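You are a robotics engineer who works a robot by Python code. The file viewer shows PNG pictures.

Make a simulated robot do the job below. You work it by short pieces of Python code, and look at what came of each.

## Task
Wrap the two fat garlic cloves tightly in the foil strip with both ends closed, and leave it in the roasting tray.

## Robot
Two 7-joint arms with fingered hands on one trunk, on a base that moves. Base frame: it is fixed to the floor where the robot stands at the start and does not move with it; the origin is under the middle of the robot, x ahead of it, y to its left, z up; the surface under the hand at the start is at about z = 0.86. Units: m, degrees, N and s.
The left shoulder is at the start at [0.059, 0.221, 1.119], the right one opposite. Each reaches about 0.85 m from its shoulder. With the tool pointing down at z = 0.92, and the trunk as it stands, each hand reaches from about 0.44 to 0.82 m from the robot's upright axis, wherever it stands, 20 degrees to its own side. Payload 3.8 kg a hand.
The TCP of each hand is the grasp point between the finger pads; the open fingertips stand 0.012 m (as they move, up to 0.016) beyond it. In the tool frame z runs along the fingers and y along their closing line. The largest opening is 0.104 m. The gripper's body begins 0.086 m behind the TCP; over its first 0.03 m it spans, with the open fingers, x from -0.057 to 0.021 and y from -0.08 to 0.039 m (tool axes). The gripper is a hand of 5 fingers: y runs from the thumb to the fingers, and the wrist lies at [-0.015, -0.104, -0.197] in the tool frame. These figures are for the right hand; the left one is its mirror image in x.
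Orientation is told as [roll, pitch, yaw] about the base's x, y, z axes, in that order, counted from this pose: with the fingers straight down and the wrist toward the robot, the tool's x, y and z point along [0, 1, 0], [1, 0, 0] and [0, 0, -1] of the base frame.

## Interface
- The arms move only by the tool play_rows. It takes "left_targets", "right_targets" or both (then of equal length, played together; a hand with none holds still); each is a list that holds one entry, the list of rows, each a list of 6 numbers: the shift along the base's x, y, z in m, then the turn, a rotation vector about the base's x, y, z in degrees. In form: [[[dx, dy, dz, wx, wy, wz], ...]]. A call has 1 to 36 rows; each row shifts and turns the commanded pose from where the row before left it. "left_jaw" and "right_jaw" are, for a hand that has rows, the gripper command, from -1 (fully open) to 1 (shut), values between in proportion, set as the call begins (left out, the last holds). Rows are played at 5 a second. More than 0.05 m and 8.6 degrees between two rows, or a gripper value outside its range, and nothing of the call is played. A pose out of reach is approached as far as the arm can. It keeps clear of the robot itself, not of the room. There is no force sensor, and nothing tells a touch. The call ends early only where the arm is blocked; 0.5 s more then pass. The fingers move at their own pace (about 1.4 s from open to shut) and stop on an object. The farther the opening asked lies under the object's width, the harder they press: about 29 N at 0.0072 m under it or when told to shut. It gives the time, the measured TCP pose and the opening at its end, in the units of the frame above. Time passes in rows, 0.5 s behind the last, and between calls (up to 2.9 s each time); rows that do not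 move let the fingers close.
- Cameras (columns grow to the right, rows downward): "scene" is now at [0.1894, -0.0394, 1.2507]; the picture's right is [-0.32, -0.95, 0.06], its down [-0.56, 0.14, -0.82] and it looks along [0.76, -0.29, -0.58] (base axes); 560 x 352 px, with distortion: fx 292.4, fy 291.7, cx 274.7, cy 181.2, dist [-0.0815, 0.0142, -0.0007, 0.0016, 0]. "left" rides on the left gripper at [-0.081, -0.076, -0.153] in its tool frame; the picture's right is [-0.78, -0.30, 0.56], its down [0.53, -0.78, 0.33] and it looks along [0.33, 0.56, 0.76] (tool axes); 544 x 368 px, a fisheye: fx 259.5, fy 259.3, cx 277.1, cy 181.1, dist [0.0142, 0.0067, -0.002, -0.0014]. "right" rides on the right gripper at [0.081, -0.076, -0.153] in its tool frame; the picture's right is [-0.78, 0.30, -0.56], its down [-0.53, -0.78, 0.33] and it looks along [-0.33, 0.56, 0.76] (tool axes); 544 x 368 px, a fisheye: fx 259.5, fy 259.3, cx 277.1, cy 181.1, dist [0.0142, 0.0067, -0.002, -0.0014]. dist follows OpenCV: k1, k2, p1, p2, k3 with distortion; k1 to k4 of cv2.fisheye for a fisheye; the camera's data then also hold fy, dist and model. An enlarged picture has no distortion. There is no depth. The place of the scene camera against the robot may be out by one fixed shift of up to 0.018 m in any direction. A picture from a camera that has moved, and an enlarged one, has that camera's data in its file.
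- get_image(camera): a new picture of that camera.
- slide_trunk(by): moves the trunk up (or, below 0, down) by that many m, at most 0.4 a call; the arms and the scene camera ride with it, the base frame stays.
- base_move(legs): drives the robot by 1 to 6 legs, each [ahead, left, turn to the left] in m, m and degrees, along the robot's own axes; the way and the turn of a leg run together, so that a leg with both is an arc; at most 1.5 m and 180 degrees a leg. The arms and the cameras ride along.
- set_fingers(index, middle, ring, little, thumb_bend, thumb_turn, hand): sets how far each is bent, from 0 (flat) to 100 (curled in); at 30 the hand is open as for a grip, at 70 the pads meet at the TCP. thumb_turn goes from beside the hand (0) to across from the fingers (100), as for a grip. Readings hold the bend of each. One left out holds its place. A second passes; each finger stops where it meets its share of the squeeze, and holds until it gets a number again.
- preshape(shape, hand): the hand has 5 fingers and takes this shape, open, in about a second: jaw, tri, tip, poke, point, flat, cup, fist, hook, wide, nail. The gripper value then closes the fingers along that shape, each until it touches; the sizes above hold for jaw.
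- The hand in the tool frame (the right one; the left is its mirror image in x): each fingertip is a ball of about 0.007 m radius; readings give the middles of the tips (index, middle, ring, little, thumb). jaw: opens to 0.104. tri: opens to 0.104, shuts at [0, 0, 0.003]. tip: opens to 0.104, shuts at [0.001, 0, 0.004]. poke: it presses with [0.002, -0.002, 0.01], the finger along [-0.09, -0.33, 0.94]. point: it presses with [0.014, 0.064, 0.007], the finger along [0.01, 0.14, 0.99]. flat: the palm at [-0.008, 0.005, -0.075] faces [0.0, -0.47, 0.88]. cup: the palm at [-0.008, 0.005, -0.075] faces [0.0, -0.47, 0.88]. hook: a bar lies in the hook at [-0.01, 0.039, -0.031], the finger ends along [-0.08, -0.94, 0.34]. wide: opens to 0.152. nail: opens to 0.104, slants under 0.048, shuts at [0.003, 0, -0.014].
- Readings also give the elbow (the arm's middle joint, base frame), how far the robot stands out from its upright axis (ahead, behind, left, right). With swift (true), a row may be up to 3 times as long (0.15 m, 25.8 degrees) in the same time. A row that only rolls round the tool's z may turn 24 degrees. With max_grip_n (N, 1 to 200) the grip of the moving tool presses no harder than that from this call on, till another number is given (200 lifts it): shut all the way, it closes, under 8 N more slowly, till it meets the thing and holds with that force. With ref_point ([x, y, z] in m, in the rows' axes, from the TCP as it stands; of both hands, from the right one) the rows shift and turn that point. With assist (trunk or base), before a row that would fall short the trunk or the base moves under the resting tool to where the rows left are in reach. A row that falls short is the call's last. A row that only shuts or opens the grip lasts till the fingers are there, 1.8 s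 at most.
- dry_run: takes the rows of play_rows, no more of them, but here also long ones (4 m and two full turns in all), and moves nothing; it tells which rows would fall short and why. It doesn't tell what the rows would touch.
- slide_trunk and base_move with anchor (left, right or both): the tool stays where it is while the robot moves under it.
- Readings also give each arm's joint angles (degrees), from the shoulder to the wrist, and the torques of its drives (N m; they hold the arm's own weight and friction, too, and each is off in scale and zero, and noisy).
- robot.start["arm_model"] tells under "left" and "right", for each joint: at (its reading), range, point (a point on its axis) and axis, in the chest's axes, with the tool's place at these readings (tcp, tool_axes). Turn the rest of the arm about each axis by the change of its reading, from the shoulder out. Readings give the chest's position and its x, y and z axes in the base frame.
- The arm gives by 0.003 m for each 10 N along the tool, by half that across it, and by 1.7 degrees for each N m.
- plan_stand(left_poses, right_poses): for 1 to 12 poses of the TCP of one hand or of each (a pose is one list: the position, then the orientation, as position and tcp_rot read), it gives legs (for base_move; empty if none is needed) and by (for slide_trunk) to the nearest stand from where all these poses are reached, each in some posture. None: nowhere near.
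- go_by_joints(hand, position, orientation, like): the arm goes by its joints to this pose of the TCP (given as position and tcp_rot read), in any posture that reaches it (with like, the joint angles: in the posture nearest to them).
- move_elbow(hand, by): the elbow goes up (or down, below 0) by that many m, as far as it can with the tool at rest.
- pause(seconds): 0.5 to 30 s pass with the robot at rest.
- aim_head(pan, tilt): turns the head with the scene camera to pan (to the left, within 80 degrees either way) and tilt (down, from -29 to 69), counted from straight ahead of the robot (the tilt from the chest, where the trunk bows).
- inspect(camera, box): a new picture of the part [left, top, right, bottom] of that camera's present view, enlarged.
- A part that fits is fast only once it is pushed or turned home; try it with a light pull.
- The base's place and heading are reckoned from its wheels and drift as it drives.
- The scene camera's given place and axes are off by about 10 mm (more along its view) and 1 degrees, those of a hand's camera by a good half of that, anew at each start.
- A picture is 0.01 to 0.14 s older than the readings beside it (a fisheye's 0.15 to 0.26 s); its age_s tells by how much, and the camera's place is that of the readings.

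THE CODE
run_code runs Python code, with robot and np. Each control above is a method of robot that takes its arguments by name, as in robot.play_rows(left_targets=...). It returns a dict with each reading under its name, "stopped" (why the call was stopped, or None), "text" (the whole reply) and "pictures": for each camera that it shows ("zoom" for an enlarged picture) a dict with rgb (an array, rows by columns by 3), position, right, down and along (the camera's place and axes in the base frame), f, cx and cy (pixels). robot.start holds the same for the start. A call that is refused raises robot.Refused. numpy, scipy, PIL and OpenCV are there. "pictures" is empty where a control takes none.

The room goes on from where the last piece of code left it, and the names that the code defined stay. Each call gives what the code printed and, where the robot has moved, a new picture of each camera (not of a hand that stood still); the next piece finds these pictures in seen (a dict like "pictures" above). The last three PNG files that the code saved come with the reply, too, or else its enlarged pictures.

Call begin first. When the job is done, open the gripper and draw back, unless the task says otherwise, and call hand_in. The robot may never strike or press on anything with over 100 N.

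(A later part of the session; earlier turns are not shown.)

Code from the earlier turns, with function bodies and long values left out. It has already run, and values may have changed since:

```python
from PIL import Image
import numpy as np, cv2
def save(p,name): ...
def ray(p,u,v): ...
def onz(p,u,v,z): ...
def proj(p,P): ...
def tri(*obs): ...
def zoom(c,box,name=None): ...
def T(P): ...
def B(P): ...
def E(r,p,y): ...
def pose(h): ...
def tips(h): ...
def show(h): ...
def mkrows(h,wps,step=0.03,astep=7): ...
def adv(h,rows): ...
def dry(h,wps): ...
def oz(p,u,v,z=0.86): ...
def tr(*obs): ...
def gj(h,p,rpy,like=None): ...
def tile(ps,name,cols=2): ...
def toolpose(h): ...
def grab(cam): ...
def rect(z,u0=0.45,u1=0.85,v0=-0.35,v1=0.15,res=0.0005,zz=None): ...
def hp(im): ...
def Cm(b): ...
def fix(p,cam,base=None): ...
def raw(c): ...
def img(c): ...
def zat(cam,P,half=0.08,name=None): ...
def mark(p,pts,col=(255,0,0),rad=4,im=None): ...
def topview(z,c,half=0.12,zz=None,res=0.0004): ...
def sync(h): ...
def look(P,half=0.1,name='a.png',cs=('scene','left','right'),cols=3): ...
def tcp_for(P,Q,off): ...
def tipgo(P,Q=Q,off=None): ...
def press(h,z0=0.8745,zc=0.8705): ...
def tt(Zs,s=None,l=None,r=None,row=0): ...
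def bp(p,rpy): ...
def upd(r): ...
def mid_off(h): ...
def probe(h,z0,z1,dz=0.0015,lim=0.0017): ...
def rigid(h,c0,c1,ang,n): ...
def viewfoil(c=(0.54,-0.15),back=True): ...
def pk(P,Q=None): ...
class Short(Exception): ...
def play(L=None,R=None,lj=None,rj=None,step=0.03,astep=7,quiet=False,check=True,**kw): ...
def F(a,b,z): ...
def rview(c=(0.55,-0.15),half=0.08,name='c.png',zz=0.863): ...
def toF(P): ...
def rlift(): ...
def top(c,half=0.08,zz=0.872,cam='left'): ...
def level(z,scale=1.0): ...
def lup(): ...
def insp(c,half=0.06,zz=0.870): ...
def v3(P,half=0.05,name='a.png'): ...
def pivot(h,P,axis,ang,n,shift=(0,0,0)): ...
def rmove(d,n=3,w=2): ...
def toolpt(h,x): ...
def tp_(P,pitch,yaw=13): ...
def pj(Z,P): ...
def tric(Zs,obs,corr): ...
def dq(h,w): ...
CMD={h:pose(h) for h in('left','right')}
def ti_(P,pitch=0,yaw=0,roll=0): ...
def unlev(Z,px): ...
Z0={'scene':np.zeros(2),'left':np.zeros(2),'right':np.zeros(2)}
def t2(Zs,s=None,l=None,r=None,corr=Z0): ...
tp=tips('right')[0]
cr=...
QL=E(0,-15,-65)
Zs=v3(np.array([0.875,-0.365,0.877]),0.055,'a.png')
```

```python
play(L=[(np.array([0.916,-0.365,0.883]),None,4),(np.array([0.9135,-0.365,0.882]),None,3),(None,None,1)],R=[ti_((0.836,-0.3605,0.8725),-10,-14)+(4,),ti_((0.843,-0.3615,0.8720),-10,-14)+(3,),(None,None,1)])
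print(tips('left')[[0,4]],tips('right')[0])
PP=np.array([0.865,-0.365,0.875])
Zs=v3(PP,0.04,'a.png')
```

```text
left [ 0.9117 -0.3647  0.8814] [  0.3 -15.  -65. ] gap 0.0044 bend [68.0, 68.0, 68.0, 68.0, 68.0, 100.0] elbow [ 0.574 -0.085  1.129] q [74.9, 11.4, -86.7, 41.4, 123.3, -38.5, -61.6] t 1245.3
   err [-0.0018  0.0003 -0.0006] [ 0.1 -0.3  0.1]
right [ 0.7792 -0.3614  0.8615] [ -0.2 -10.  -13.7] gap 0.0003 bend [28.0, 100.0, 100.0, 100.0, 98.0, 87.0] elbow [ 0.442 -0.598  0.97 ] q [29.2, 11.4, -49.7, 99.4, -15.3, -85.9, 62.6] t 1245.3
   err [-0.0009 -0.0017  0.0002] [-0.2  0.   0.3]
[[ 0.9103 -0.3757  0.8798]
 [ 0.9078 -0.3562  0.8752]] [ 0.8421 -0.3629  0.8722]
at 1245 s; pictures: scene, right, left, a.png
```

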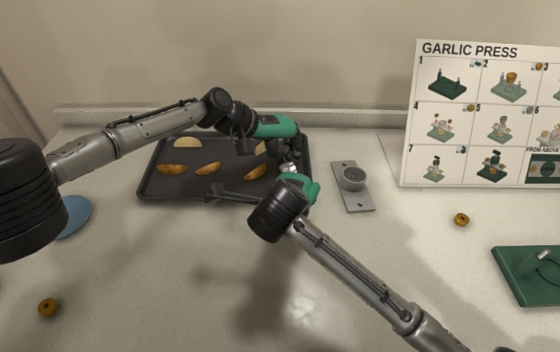

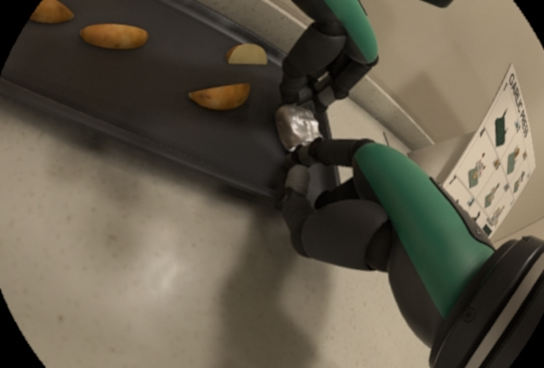

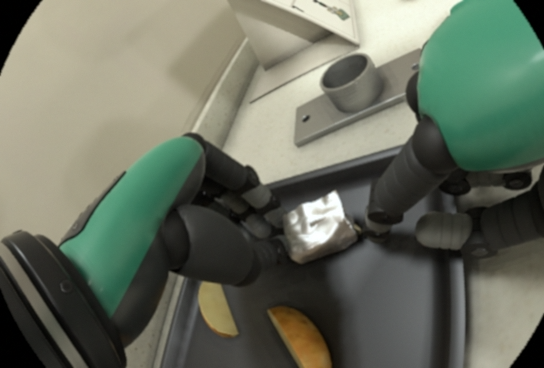

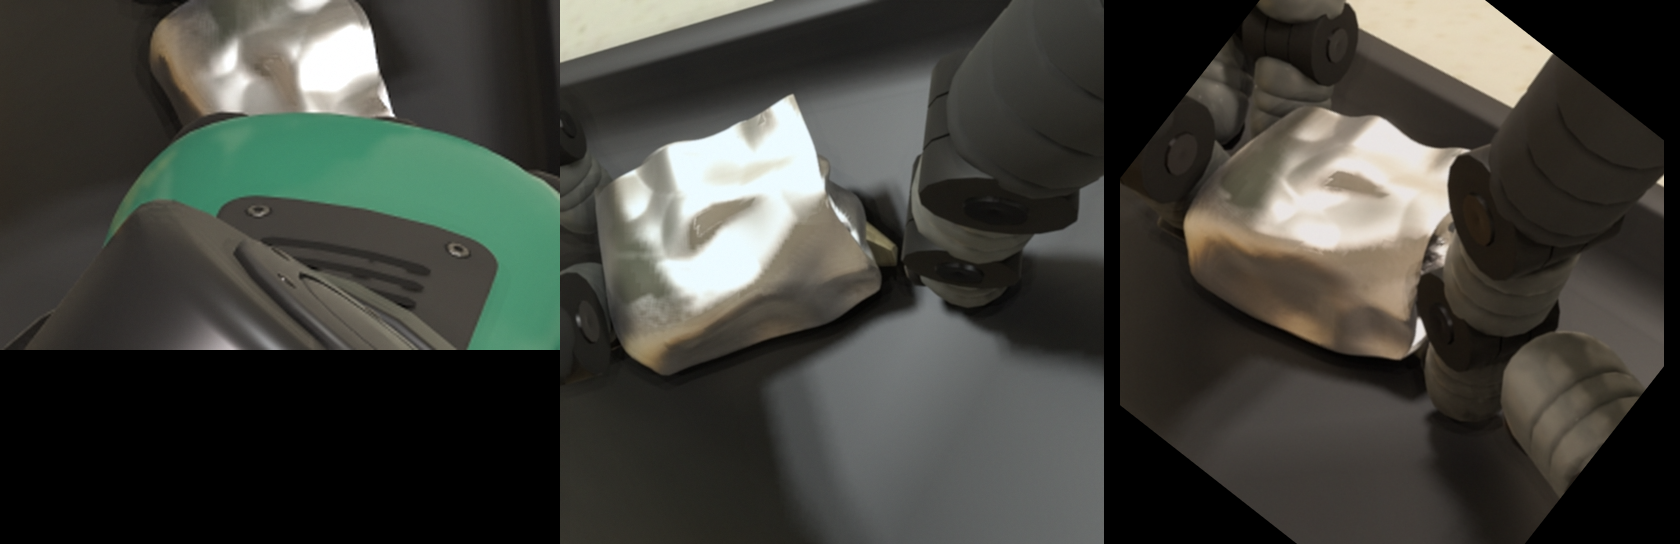

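```python
ims=[]
def snap2(P,half=0.032):
    a=zat('left',P,half)['rgb']; b=level(zat('right',P,half))
    return np.vstack([a,b])
for u_,v_ in [(0.843,-0.3615),(0.8465,-0.3622),(0.850,-0.363)]:
    play(R=[ti_((u_,v_,0.8708),-10,-14)+(3,),(None,None,1)],quiet=True)
    print(tips('right')[0])
    ims.append(snap2(PP))
Image.fromarray(np.hstack(ims)).save('b.png')
```

```text
[ 0.8418 -0.3623  0.8729]
[ 0.8452 -0.3629  0.8737]
[ 0.85   -0.3632  0.8707]
at 1248 s; pictures: scene, right, b.png
```

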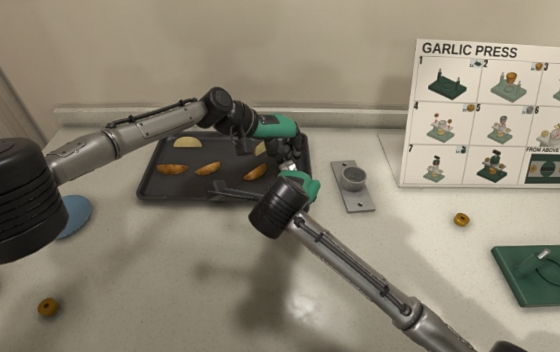

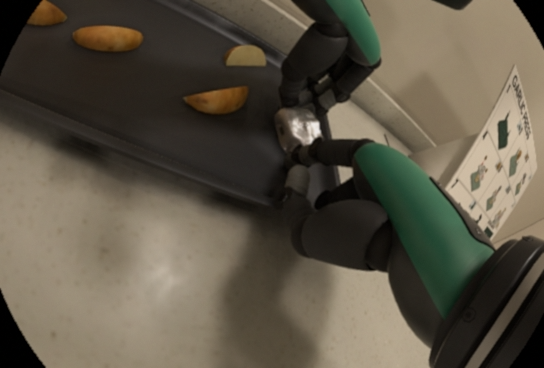

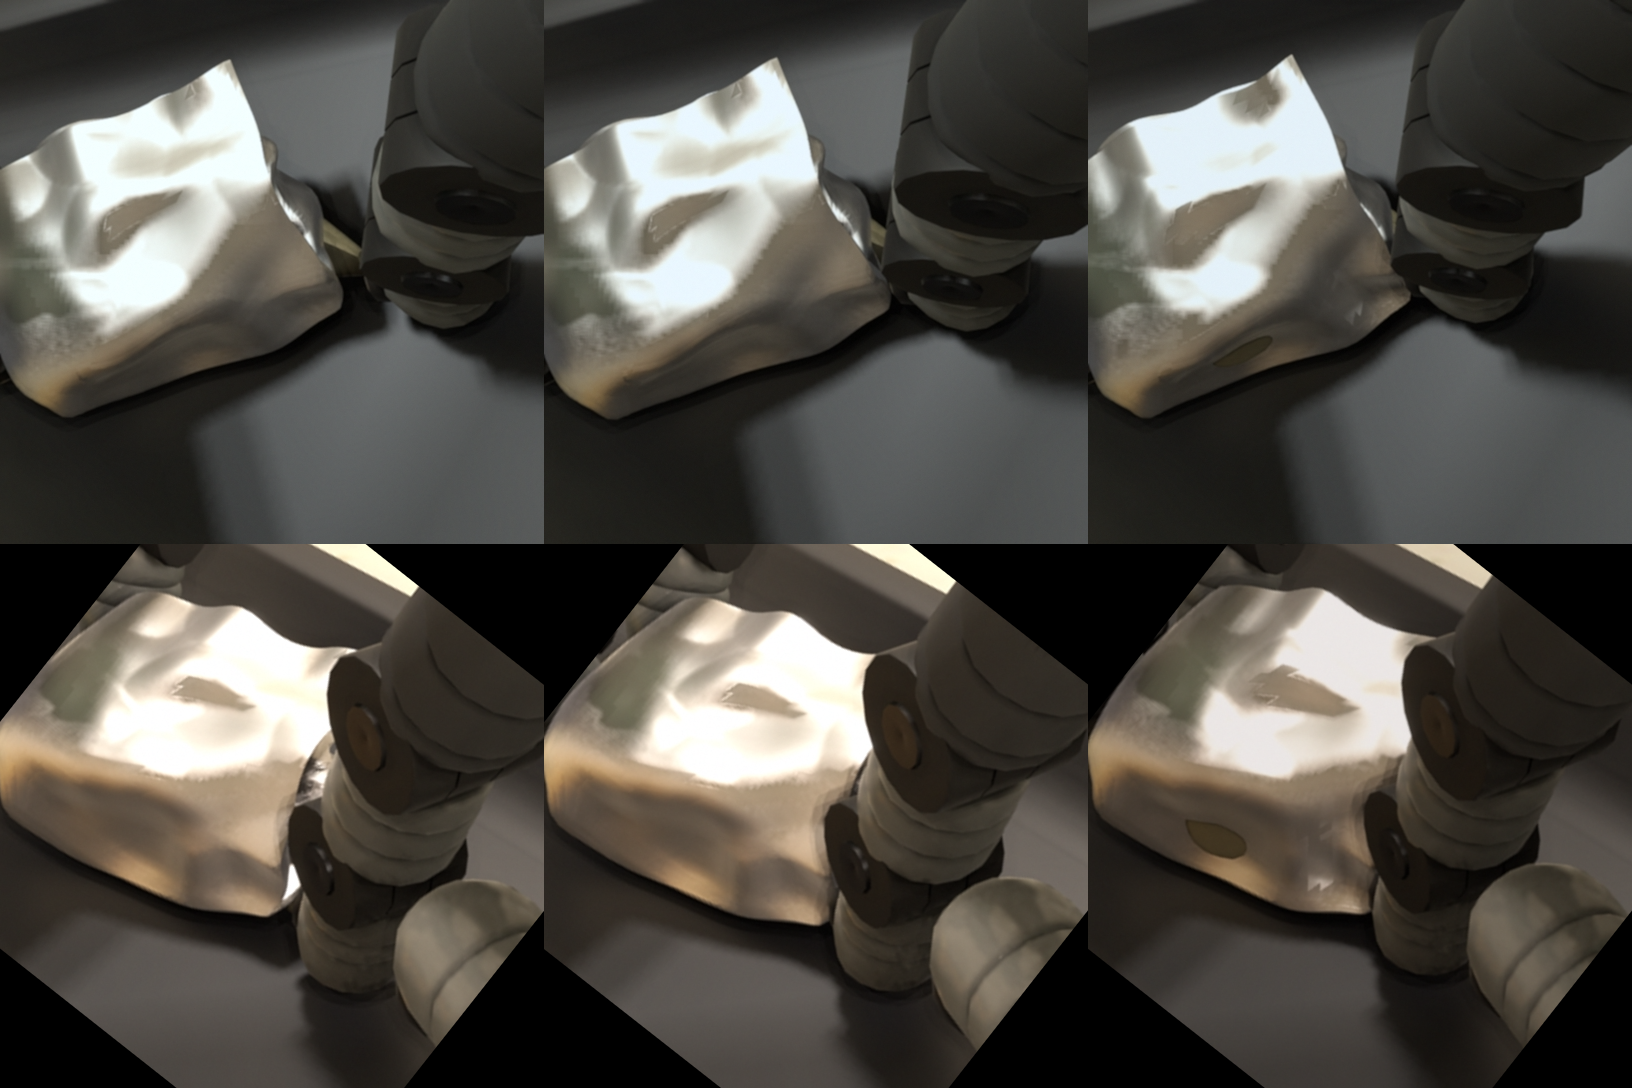

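```python
play(R=[ti_((0.836,-0.362,0.873),-10,-14)+(4,),ti_((0.825,-0.385,0.895),-10,-14)+(4,),(None,None,1)],quiet=True)
Zs=v3(PP+np.array([0.008,0,0]),0.04,'a.png')
```

```text
at 1250 s; pictures: scene, right, a.png
```

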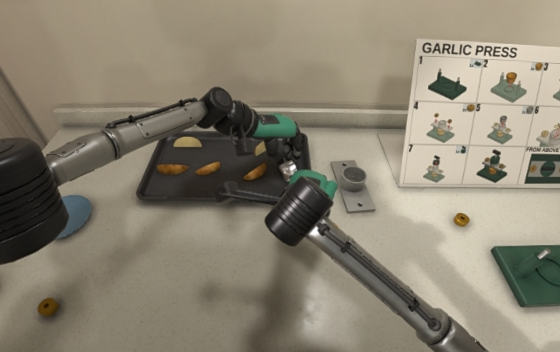

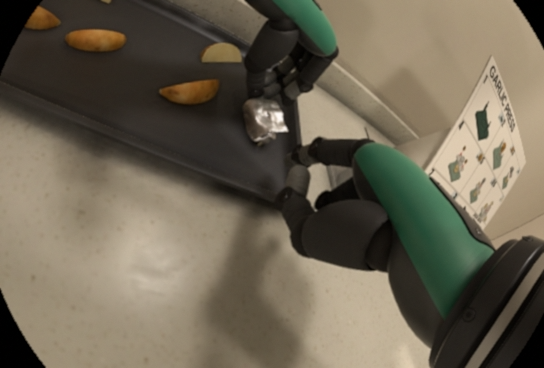

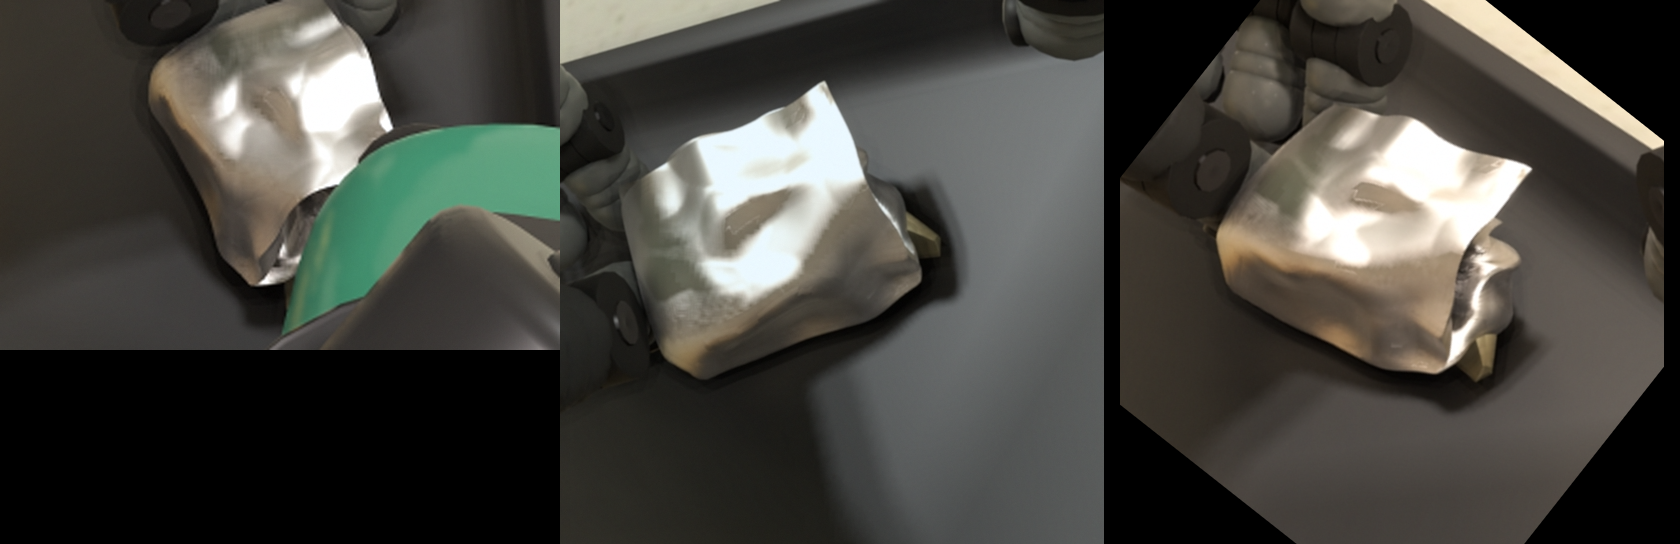

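```python
ims=[]
play(R=[ti_((0.836,-0.363,0.882),-4,-16)+(4,),ti_((0.843,-0.3625,0.8712),-4,-16)+(4,)],quiet=True)
for u_,v_ in [(0.851,-0.3645),(0.8545,-0.3655)]:
    play(R=[ti_((u_,v_,0.8708),-4,-16)+(4,),(None,None,2)],quiet=True)
    print(tips('right')[0])
    ims.append(snap2(PP))
play(R=[ti_((0.838,-0.363,0.873),-4,-16)+(4,),ti_((0.825,-0.385,0.895),-10,-14)+(4,),(None,None,1)],quiet=True)
ims.append(snap2(PP))
Image.fromarray(np.hstack(ims)).save('b.png')
```

```text
[ 0.8506 -0.3647  0.8718]
[ 0.8542 -0.3662  0.8722]
at 1257 s; pictures: scene, b.png
```

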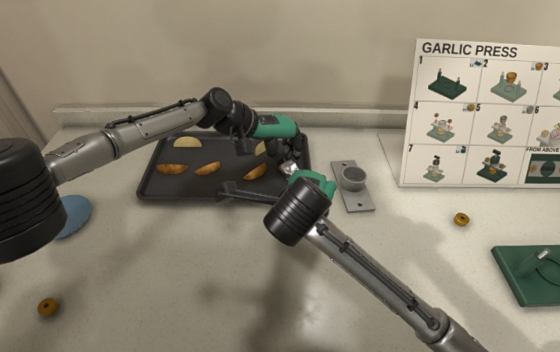

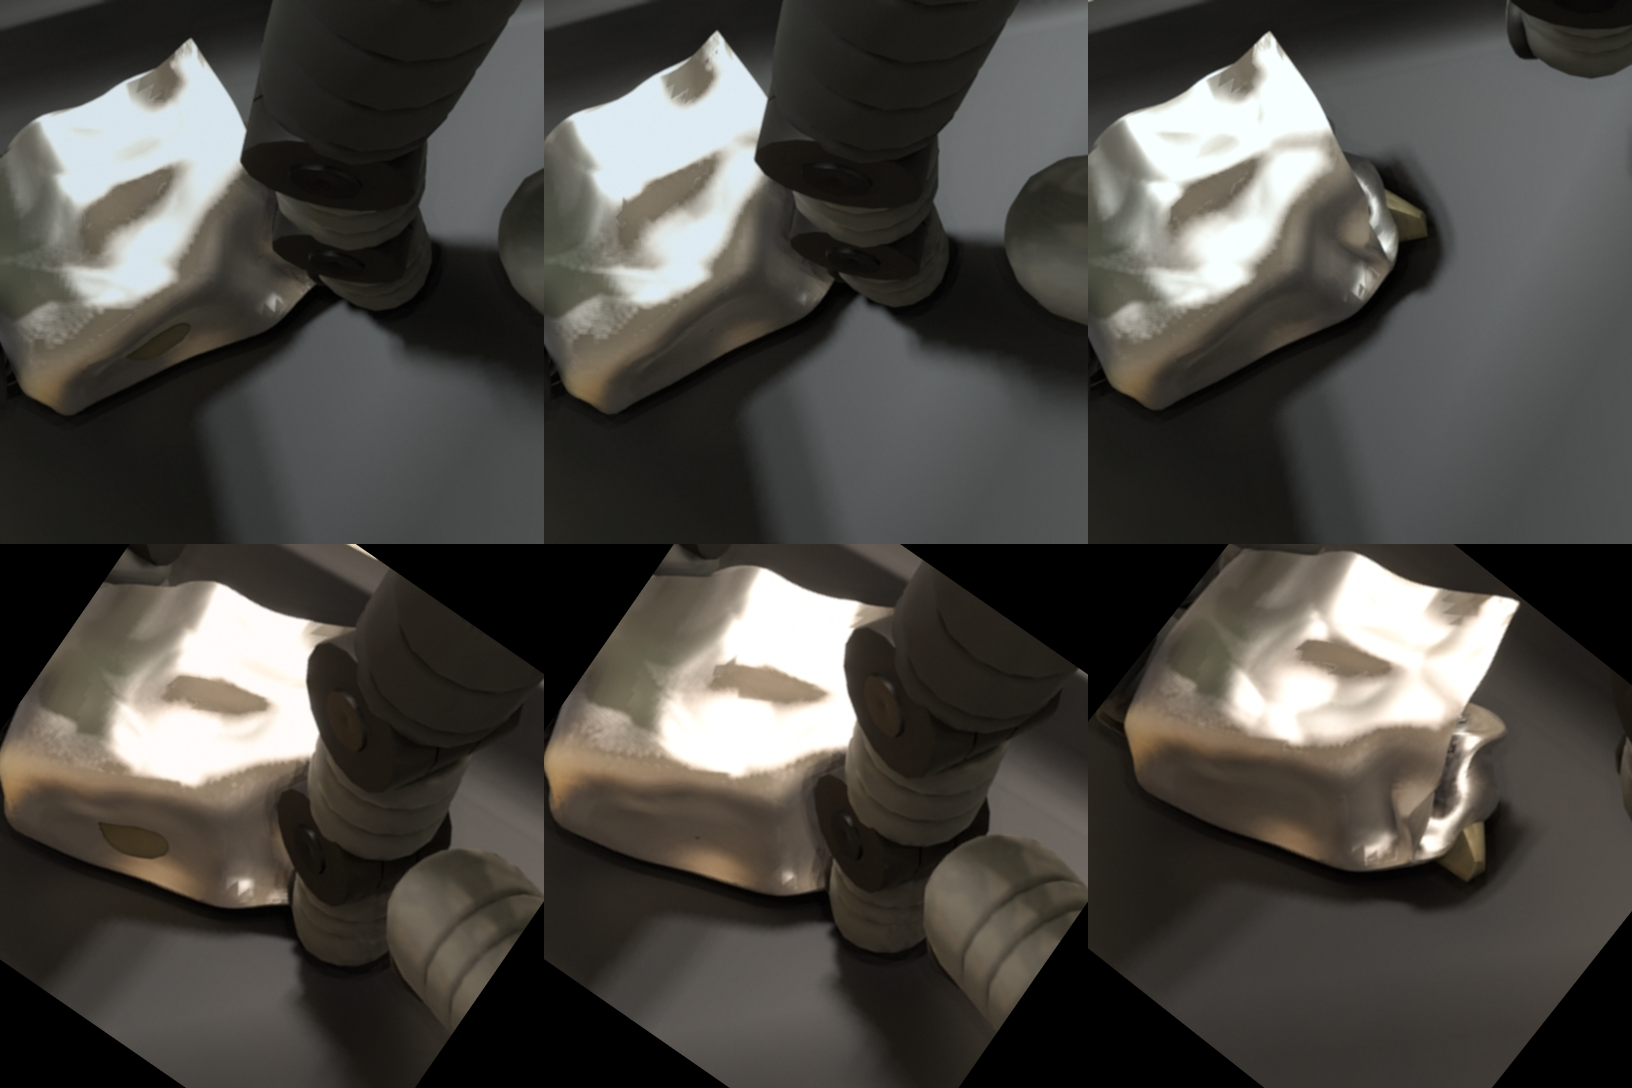

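```python
play(L=[(np.array([0.920,-0.365,0.885]),None,3),(np.array([0.920,-0.36,0.93]),None,4)],R=[ti_((0.81,-0.42,0.94),-20,0)+(7,)],quiet=True)
r=upd(robot.preshape(shape='jaw',hand='right'))
CMD['right']=pose('right')
play(R=[(np.array([0.80,-0.45,0.965]),E(0,-35,25)),(np.array([0.83,-0.445,0.945]),E(0,-45,25)),(None,None,2)],rj=0.9,quiet=True)
PC=np.array([0.878,-0.366,0.877])
Zs=v3(PC,0.04,'a.png')
```

```text
at 1263 s; pictures: scene, right, left, a.png
```

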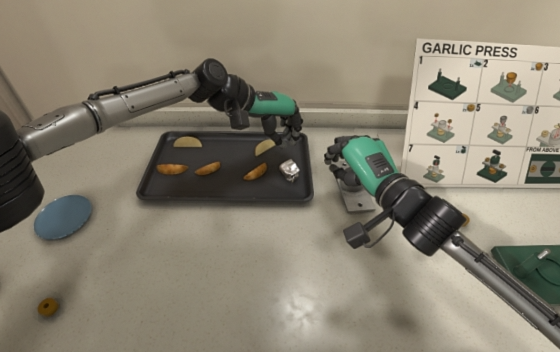

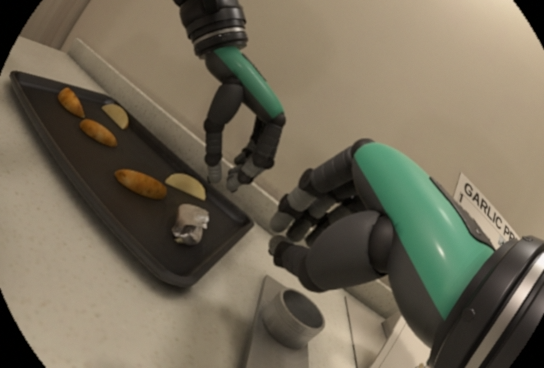

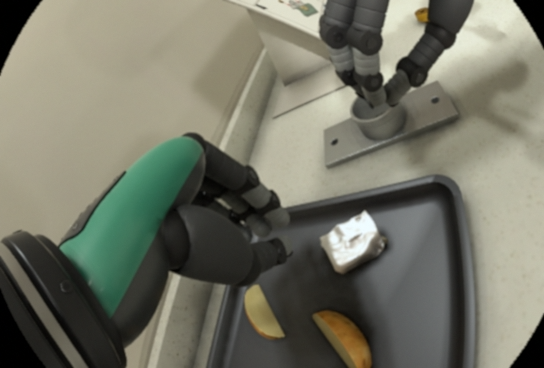

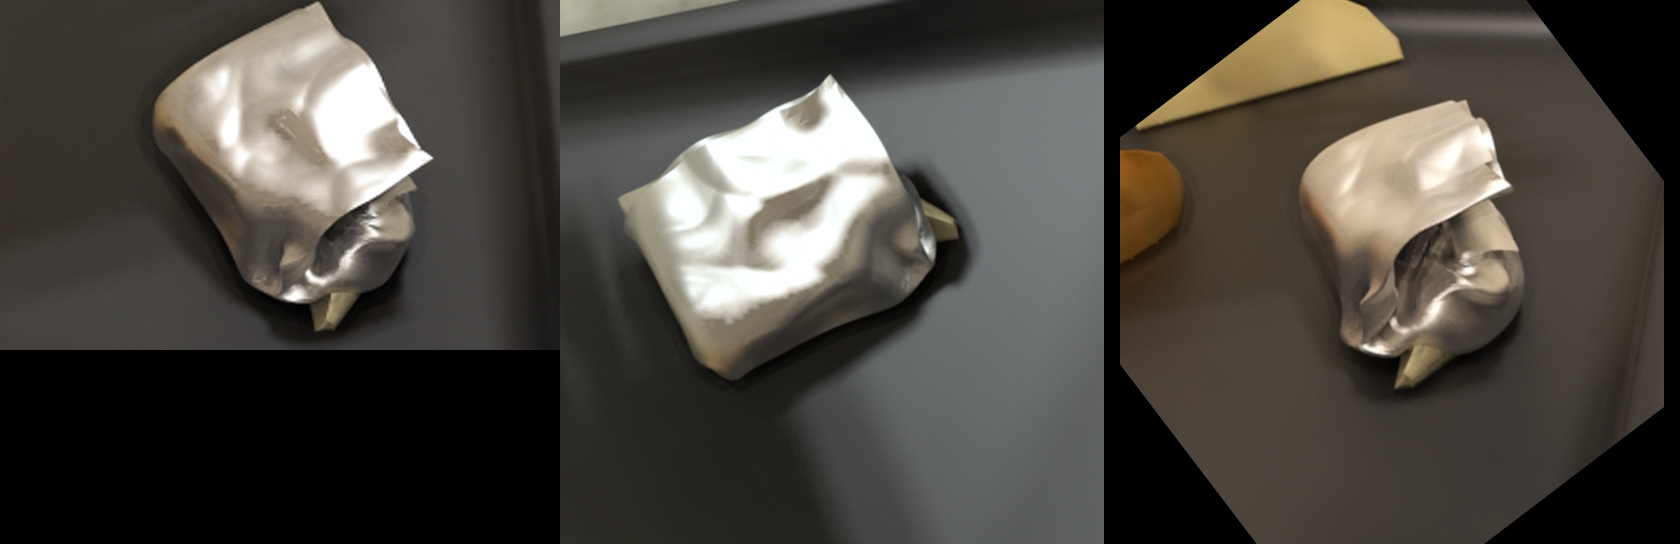

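```python
for nm,s_,l_,r_ in [('point',(324,328),(956,232),(1403,385)),('root',(340,293),(925,212),(1432,347)),('tabRR',(433,158),(831,76),(1512,187)),('FR',(318,3),(620,200),(1468,101)),('rearleft',(255,285),(905,298),(1345,340)),('tab rear mid',(335,222),(892,170),(1418,230)),('FL',(157,110),(715,372),(1302,195))]:
    print(nm,t2(Zs,s=s_,l=l_,r=r_))
play(L=[(np.array([0.87,-0.36,0.94]),E(0,0,-50))],R=[(np.array([0.80,-0.47,0.96]),E(0,-40,25))],quiet=True)
play(L=[(None,None,1)],max_grip_n=20,quiet=True)
r=upd(robot.set_fingers(index=68,middle=5,ring=5,little=5,thumb_bend=68,hand='left'))
r=upd(robot.pause(seconds=2.0))
show('left');print(tips('left'))
Zs=v3(PC+np.array([-0.01,0,0.02]),0.06,'a.png')
```

```text
point (array([ 0.8571, -0.3717,  0.8656]), np.float64(0.3))
root (array([ 0.8612, -0.3745,  0.8692]), np.float64(0.8))
tabRR (array([ 0.8661, -0.3871,  0.8942]), np.float64(0.4))
FR (array([ 0.9051, -0.3705,  0.8905]), np.float64(0.4))
rearleft (array([ 0.8646, -0.3605,  0.8676]), np.float64(0.6))
tab rear mid (array([ 0.8587, -0.3731,  0.889 ]), np.float64(1.5))
FL (array([ 0.8912, -0.3447,  0.8786]), np.float64(1.0))
left [ 0.8667 -0.36    0.9389] [  0.2  -0.2 -50.2] gap 0.0064 bend [68.0, 5.0, 5.0, 1.0, 69.0, 100.0] elbow [ 0.584 -0.059  1.244] q [100.6, 16.2, -117.1, 69.2, 108.1, -32.1, -3.5] t 1267.4
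[[ 0.8677 -0.3704  0.935 ]
 [ 0.9386 -0.4285  0.9514]
 [ 0.9498 -0.4119  0.9573]
 [ 0.9547 -0.3844  0.9745]
 [ 0.86   -0.3518  0.9353]]
at 1267 s; pictures: scene, right, left, a.png
```

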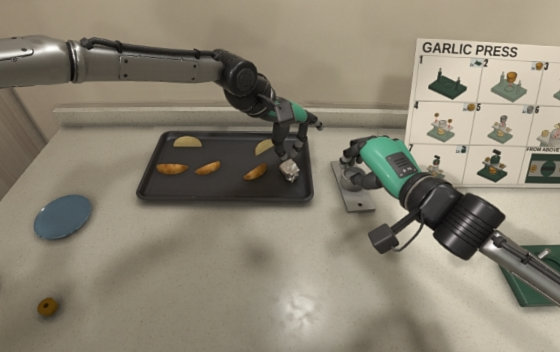

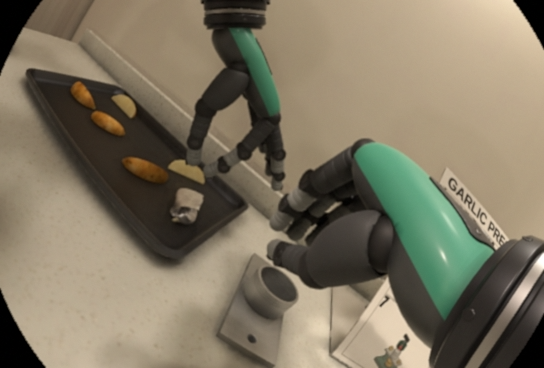

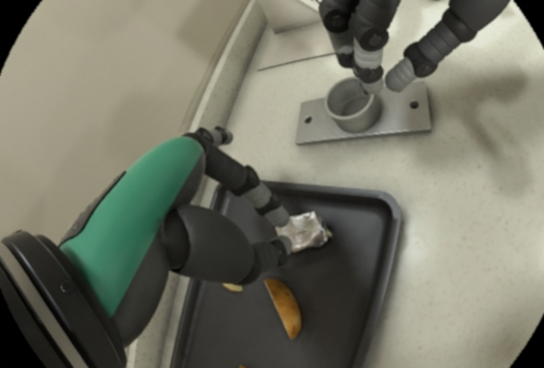

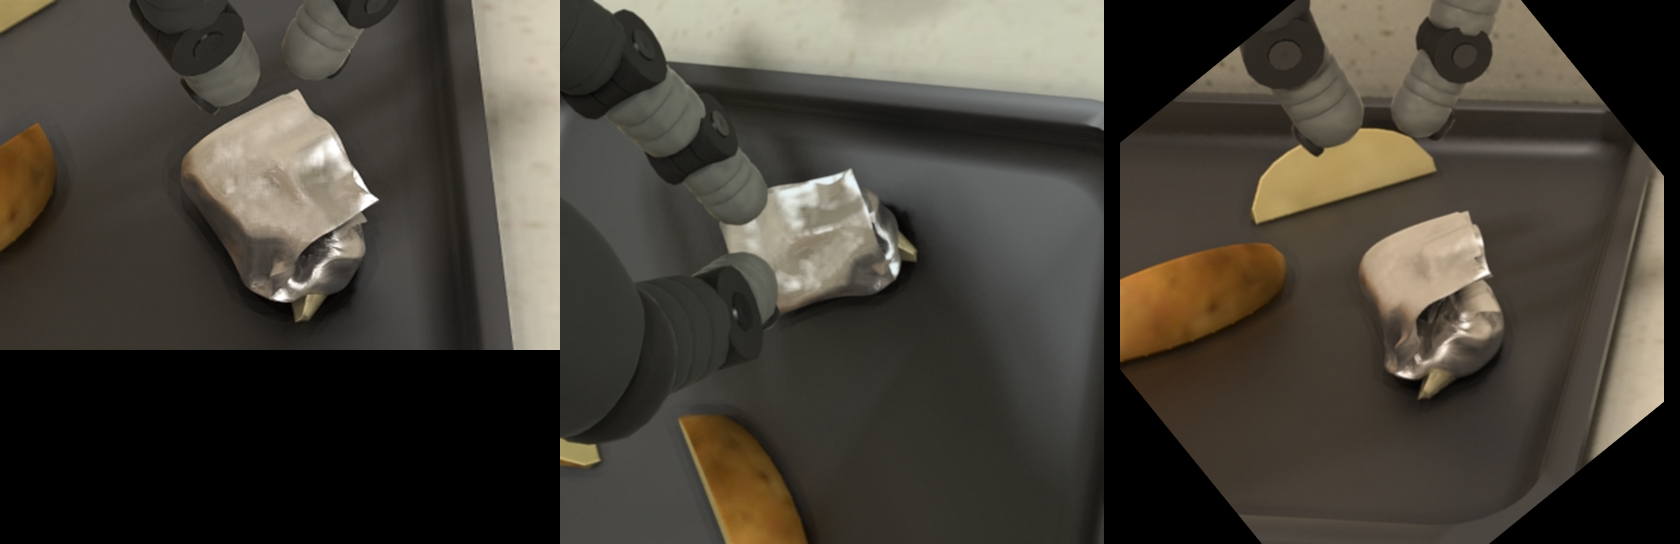

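```python
print('thumb',t2(Zs,s=(226,76),l=(742,290),r=(1332,118)),'index',t2(Zs,s=(315,50),l=(738,196),r=(1420,108)))
def snap3(P,half=0.04):
    a=zat('scene',P,half)['rgb']; b=level(zat('right',P,half)); 
    a=np.pad(a,((0,0),(0,0),(0,0)))[:,8:552]
    return np.vstack([a,b[60:500]])
ims=[]
play(L=[(np.array([0.893,-0.362,0.915]),None,5),(np.array([0.893,-0.362,0.900]),None,5),(None,None,1)],quiet=True)
print(tips('left')[[0,4]]); ims.append(snap3(PC))
play(L=[(np.array([0.892,-0.3625,0.8965]),None,3),(None,None,1)],quiet=True)
print(tips('left')[[0,4]]); ims.append(snap3(PC))
play(L=[(np.array([0.886,-0.3655,0.8965]),None,5),(None,None,1)],quiet=True)
print(tips('left')[[0,4]]); ims.append(snap3(PC))
Image.fromarray(np.hstack(ims)).save('b.png')
```

```text
thumb (array([ 0.8613, -0.3522,  0.9335]), np.float64(0.9)) index (array([ 0.8686, -0.3705,  0.9339]), np.float64(0.7))
[[ 0.8921 -0.3738  0.8951]
 [ 0.8846 -0.3554  0.896 ]]
[[ 0.8911 -0.3742  0.8921]
 [ 0.8836 -0.3559  0.893 ]]
[[ 0.885  -0.3755  0.8922]
 [ 0.8776 -0.3571  0.8931]]
at 1272 s; pictures: scene, left, b.png
```

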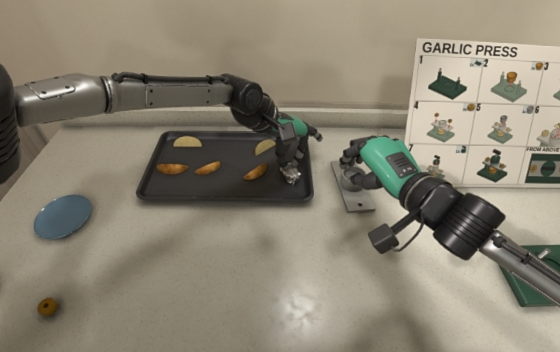

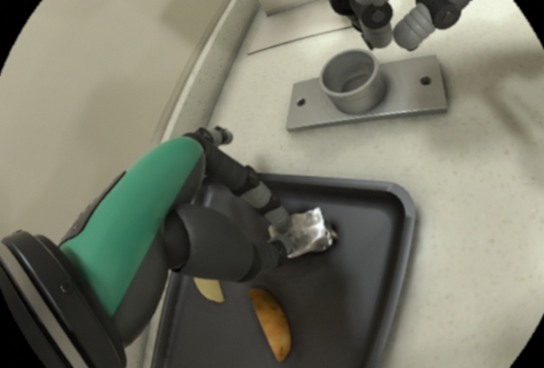

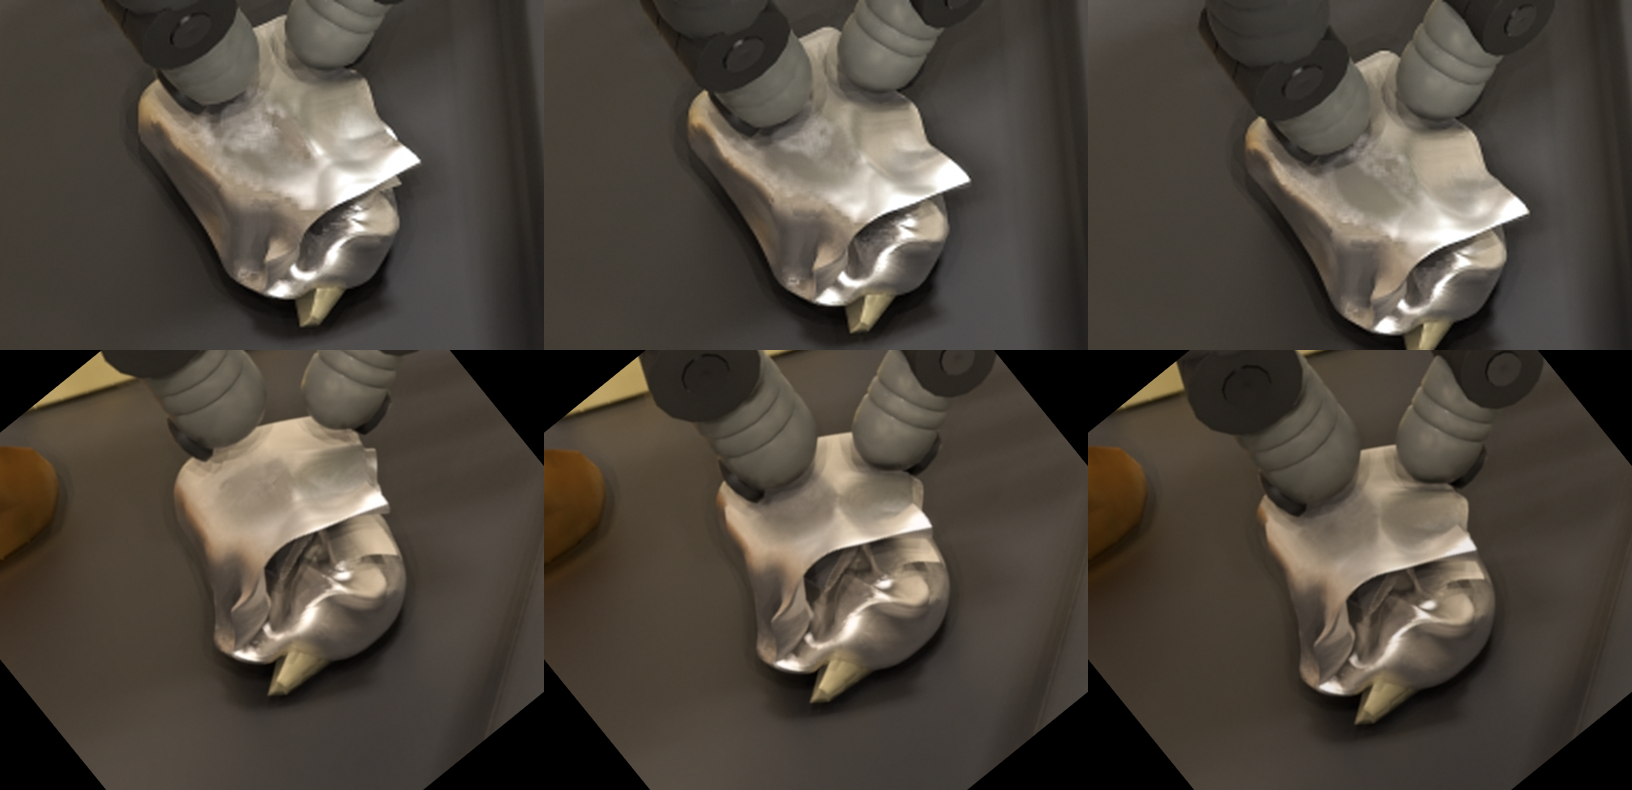

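```python
play(L=[(np.array([0.886,-0.3655,0.912]),None,4),(np.array([0.862,-0.375,0.912]),None,4),(None,None,1)],quiet=True)
print(tips('left')[[0,4]])
PC=np.array([0.868,-0.370,0.877])
Zs=v3(PC,0.04,'a.png')
```

```text
[[ 0.8602 -0.3857  0.9075]
 [ 0.8528 -0.3674  0.9084]]
at 1274 s; pictures: scene, left, a.png
```

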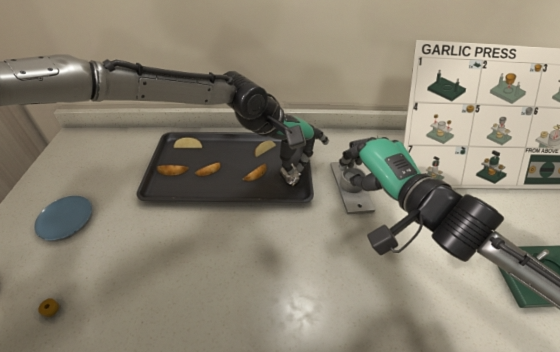

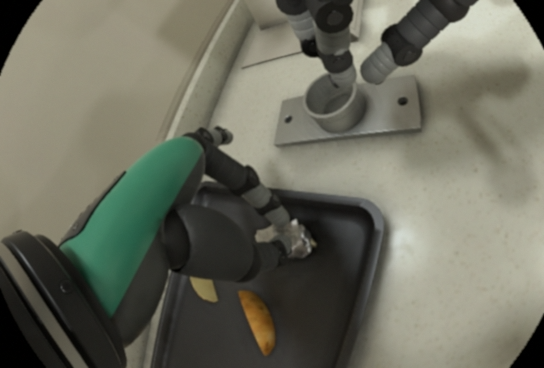

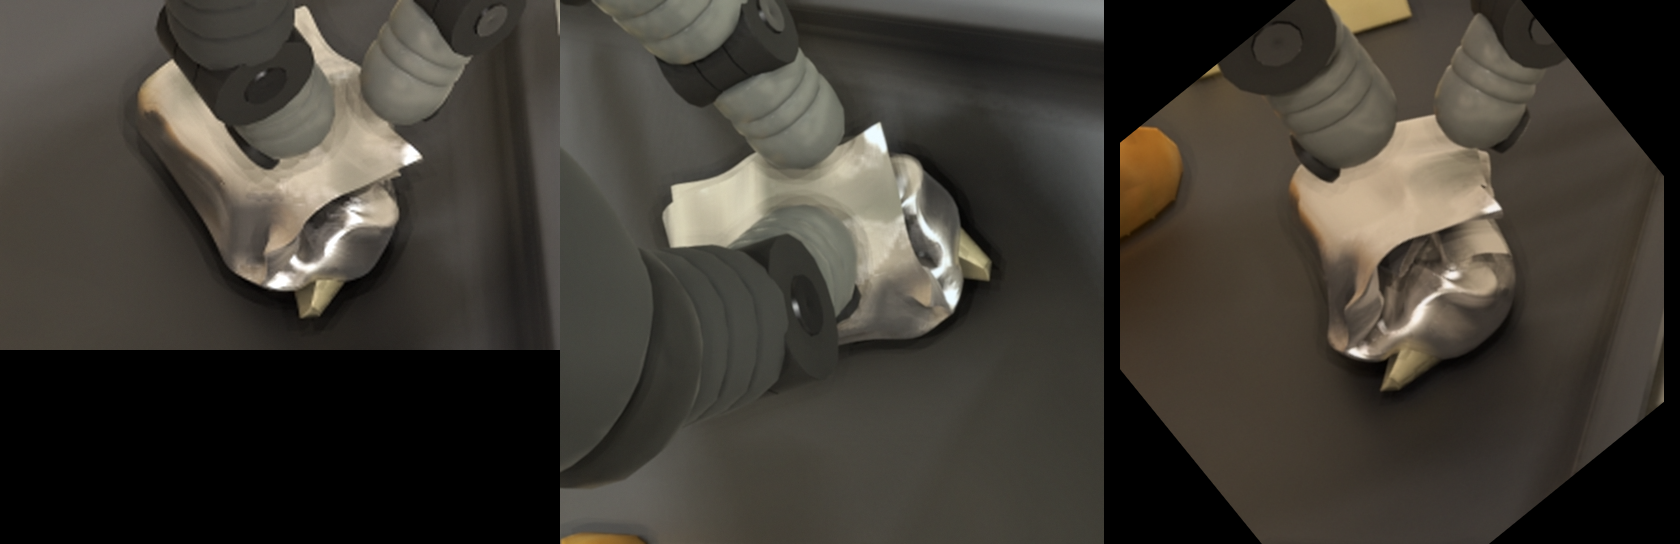

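```python
for nm,s_,l_,r_ in [('point',(310,316),(989,270),(1389,389)),('root',(322,280),(961,248),(1415,350)),('tabRR',(423,157),(880,123),(1502,208)),('rearleft',(278,288),(951,305),(1355,355)),('bulge',(378,207),(910,172),(1480,280)),('tab rear mid',(308,220),(903,245),(1385,255))]:
    print(nm,t2(Zs,s=s_,l=l_,r=r_))
ims=[]
for z_ in (0.898,0.894,0.8905):
    play(L=[(np.array([0.864,-0.374,z_]),None,4),(None,None,1)],quiet=True)
    print(tips('left')[[0,4]]); ims.append(snap3(PC))
Image.fromarray(np.hstack(ims)).save('b.png')
```

```text
point (array([ 0.8464, -0.3742,  0.8678]), np.float64(1.2))
root (array([ 0.8506, -0.3764,  0.8714]), np.float64(1.3))
tabRR (array([ 0.8558, -0.3899,  0.8933]), np.float64(1.3))
rearleft (array([ 0.8491, -0.3683,  0.8713]), np.float64(1.0))
bulge (array([ 0.8579, -0.3849,  0.8795]), np.float64(1.8))
tab rear mid (array([ 0.8499, -0.3735,  0.8874]), np.float64(1.2))
[[ 0.8631 -0.3852  0.8934]
 [ 0.8557 -0.3669  0.8943]]
[[ 0.8641 -0.3859  0.8894]
 [ 0.8567 -0.3675  0.8903]]
[[ 0.8633 -0.3875  0.8861]
 [ 0.8559 -0.3692  0.887 ]]
at 1278 s; pictures: scene, left, b.png
```

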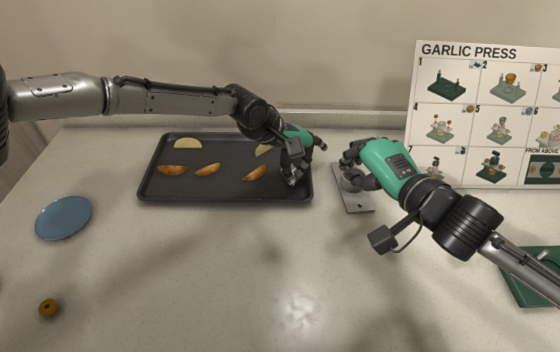

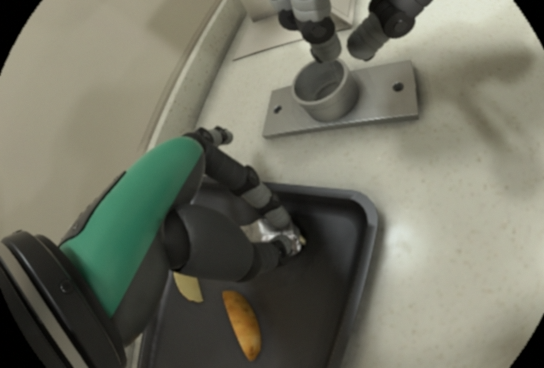

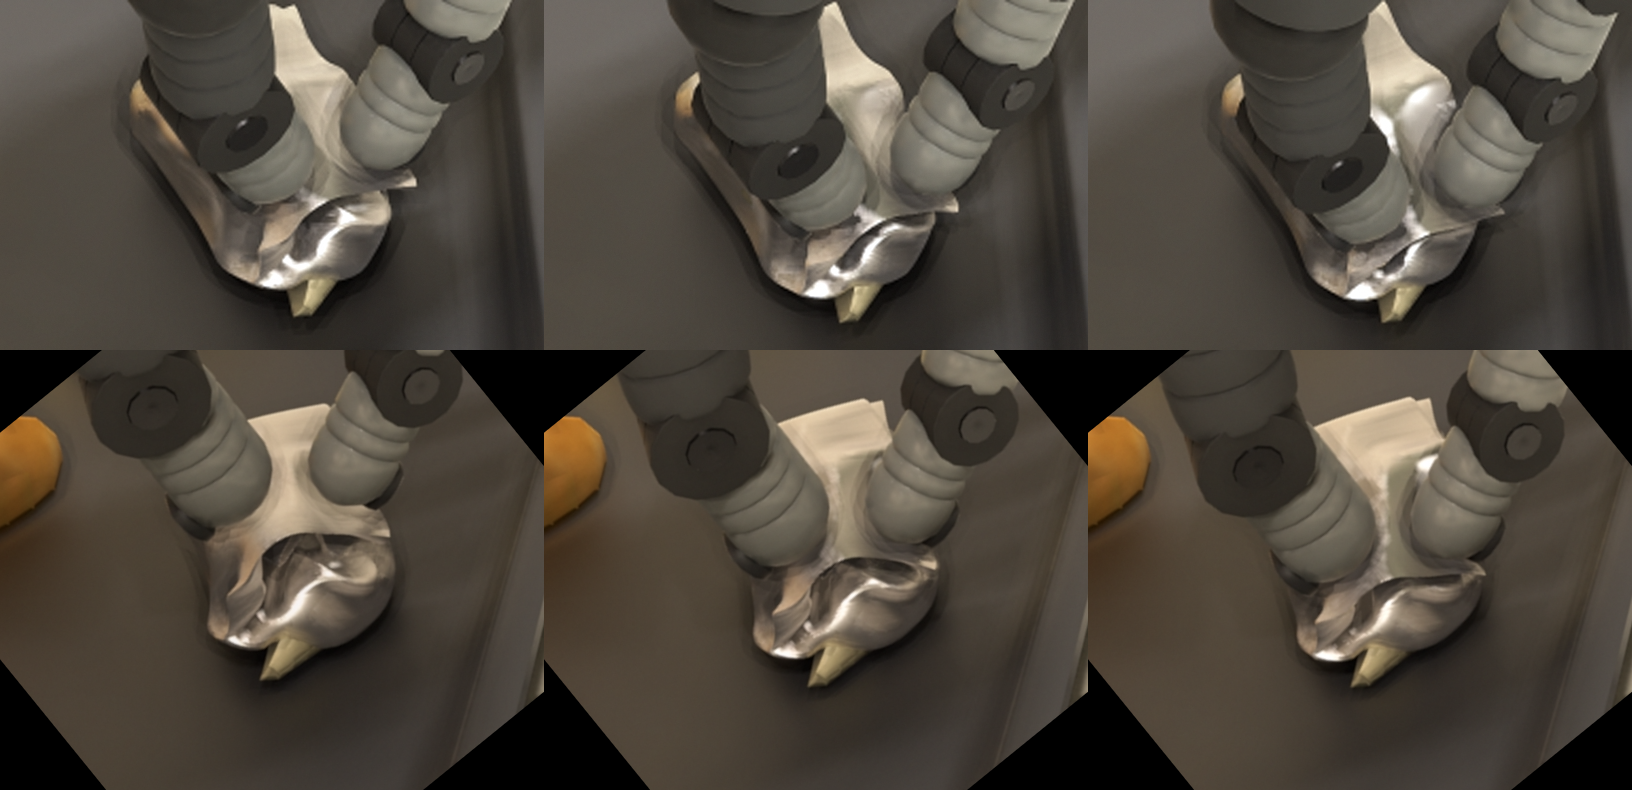

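```python
ims=[]
play(L=[(np.array([0.864,-0.374,0.902]),None,4),(np.array([0.8565,-0.377,0.902]),None,3)],quiet=True)
for z_ in (0.892,0.887,0.8835):
    play(L=[(np.array([0.8565,-0.377,z_]),None,4),(None,None,1)],quiet=True)
    print(tips('left')[[0,4]]); ims.append(snap3(PC+np.array([-0.005,-0.003,0])))
Image.fromarray(np.hstack(ims)).save('b.png')
```

```text
[[ 0.8552 -0.3882  0.8878]
 [ 0.8478 -0.3699  0.8887]]
[[ 0.8556 -0.3888  0.8816]
 [ 0.8482 -0.3705  0.8825]]
[[ 0.8548 -0.3894  0.8785]
 [ 0.8474 -0.371   0.8794]]
at 1284 s; pictures: scene, left, b.png
```

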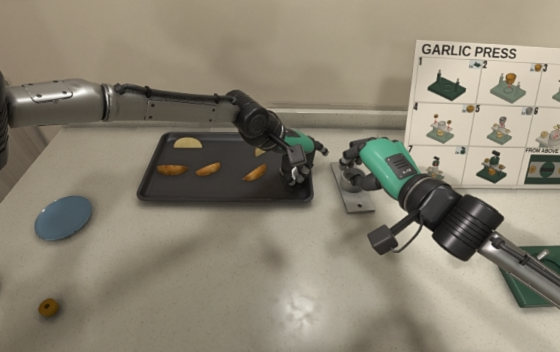

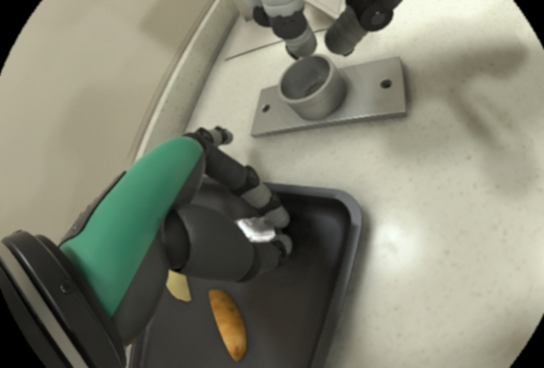

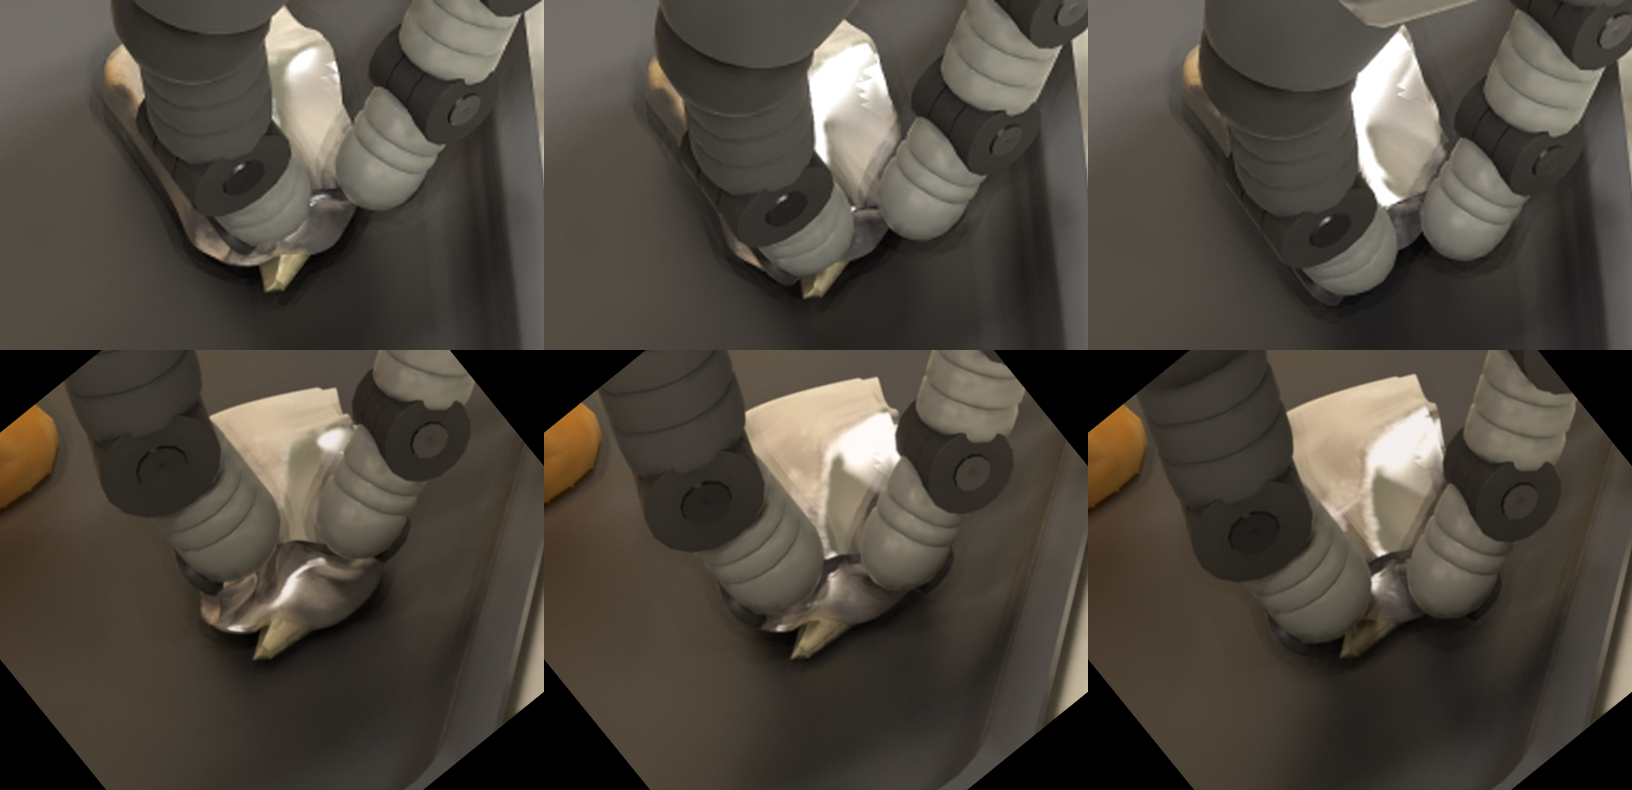

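```python
play(L=[(np.array([0.8565,-0.377,0.905]),None,5),(np.array([0.89,-0.35,0.945]),None,5),(None,None,1)],quiet=True)
Zs=v3(PC,0.04,'a.png')
```

```text
at 1286 s; pictures: scene, left, a.png
```

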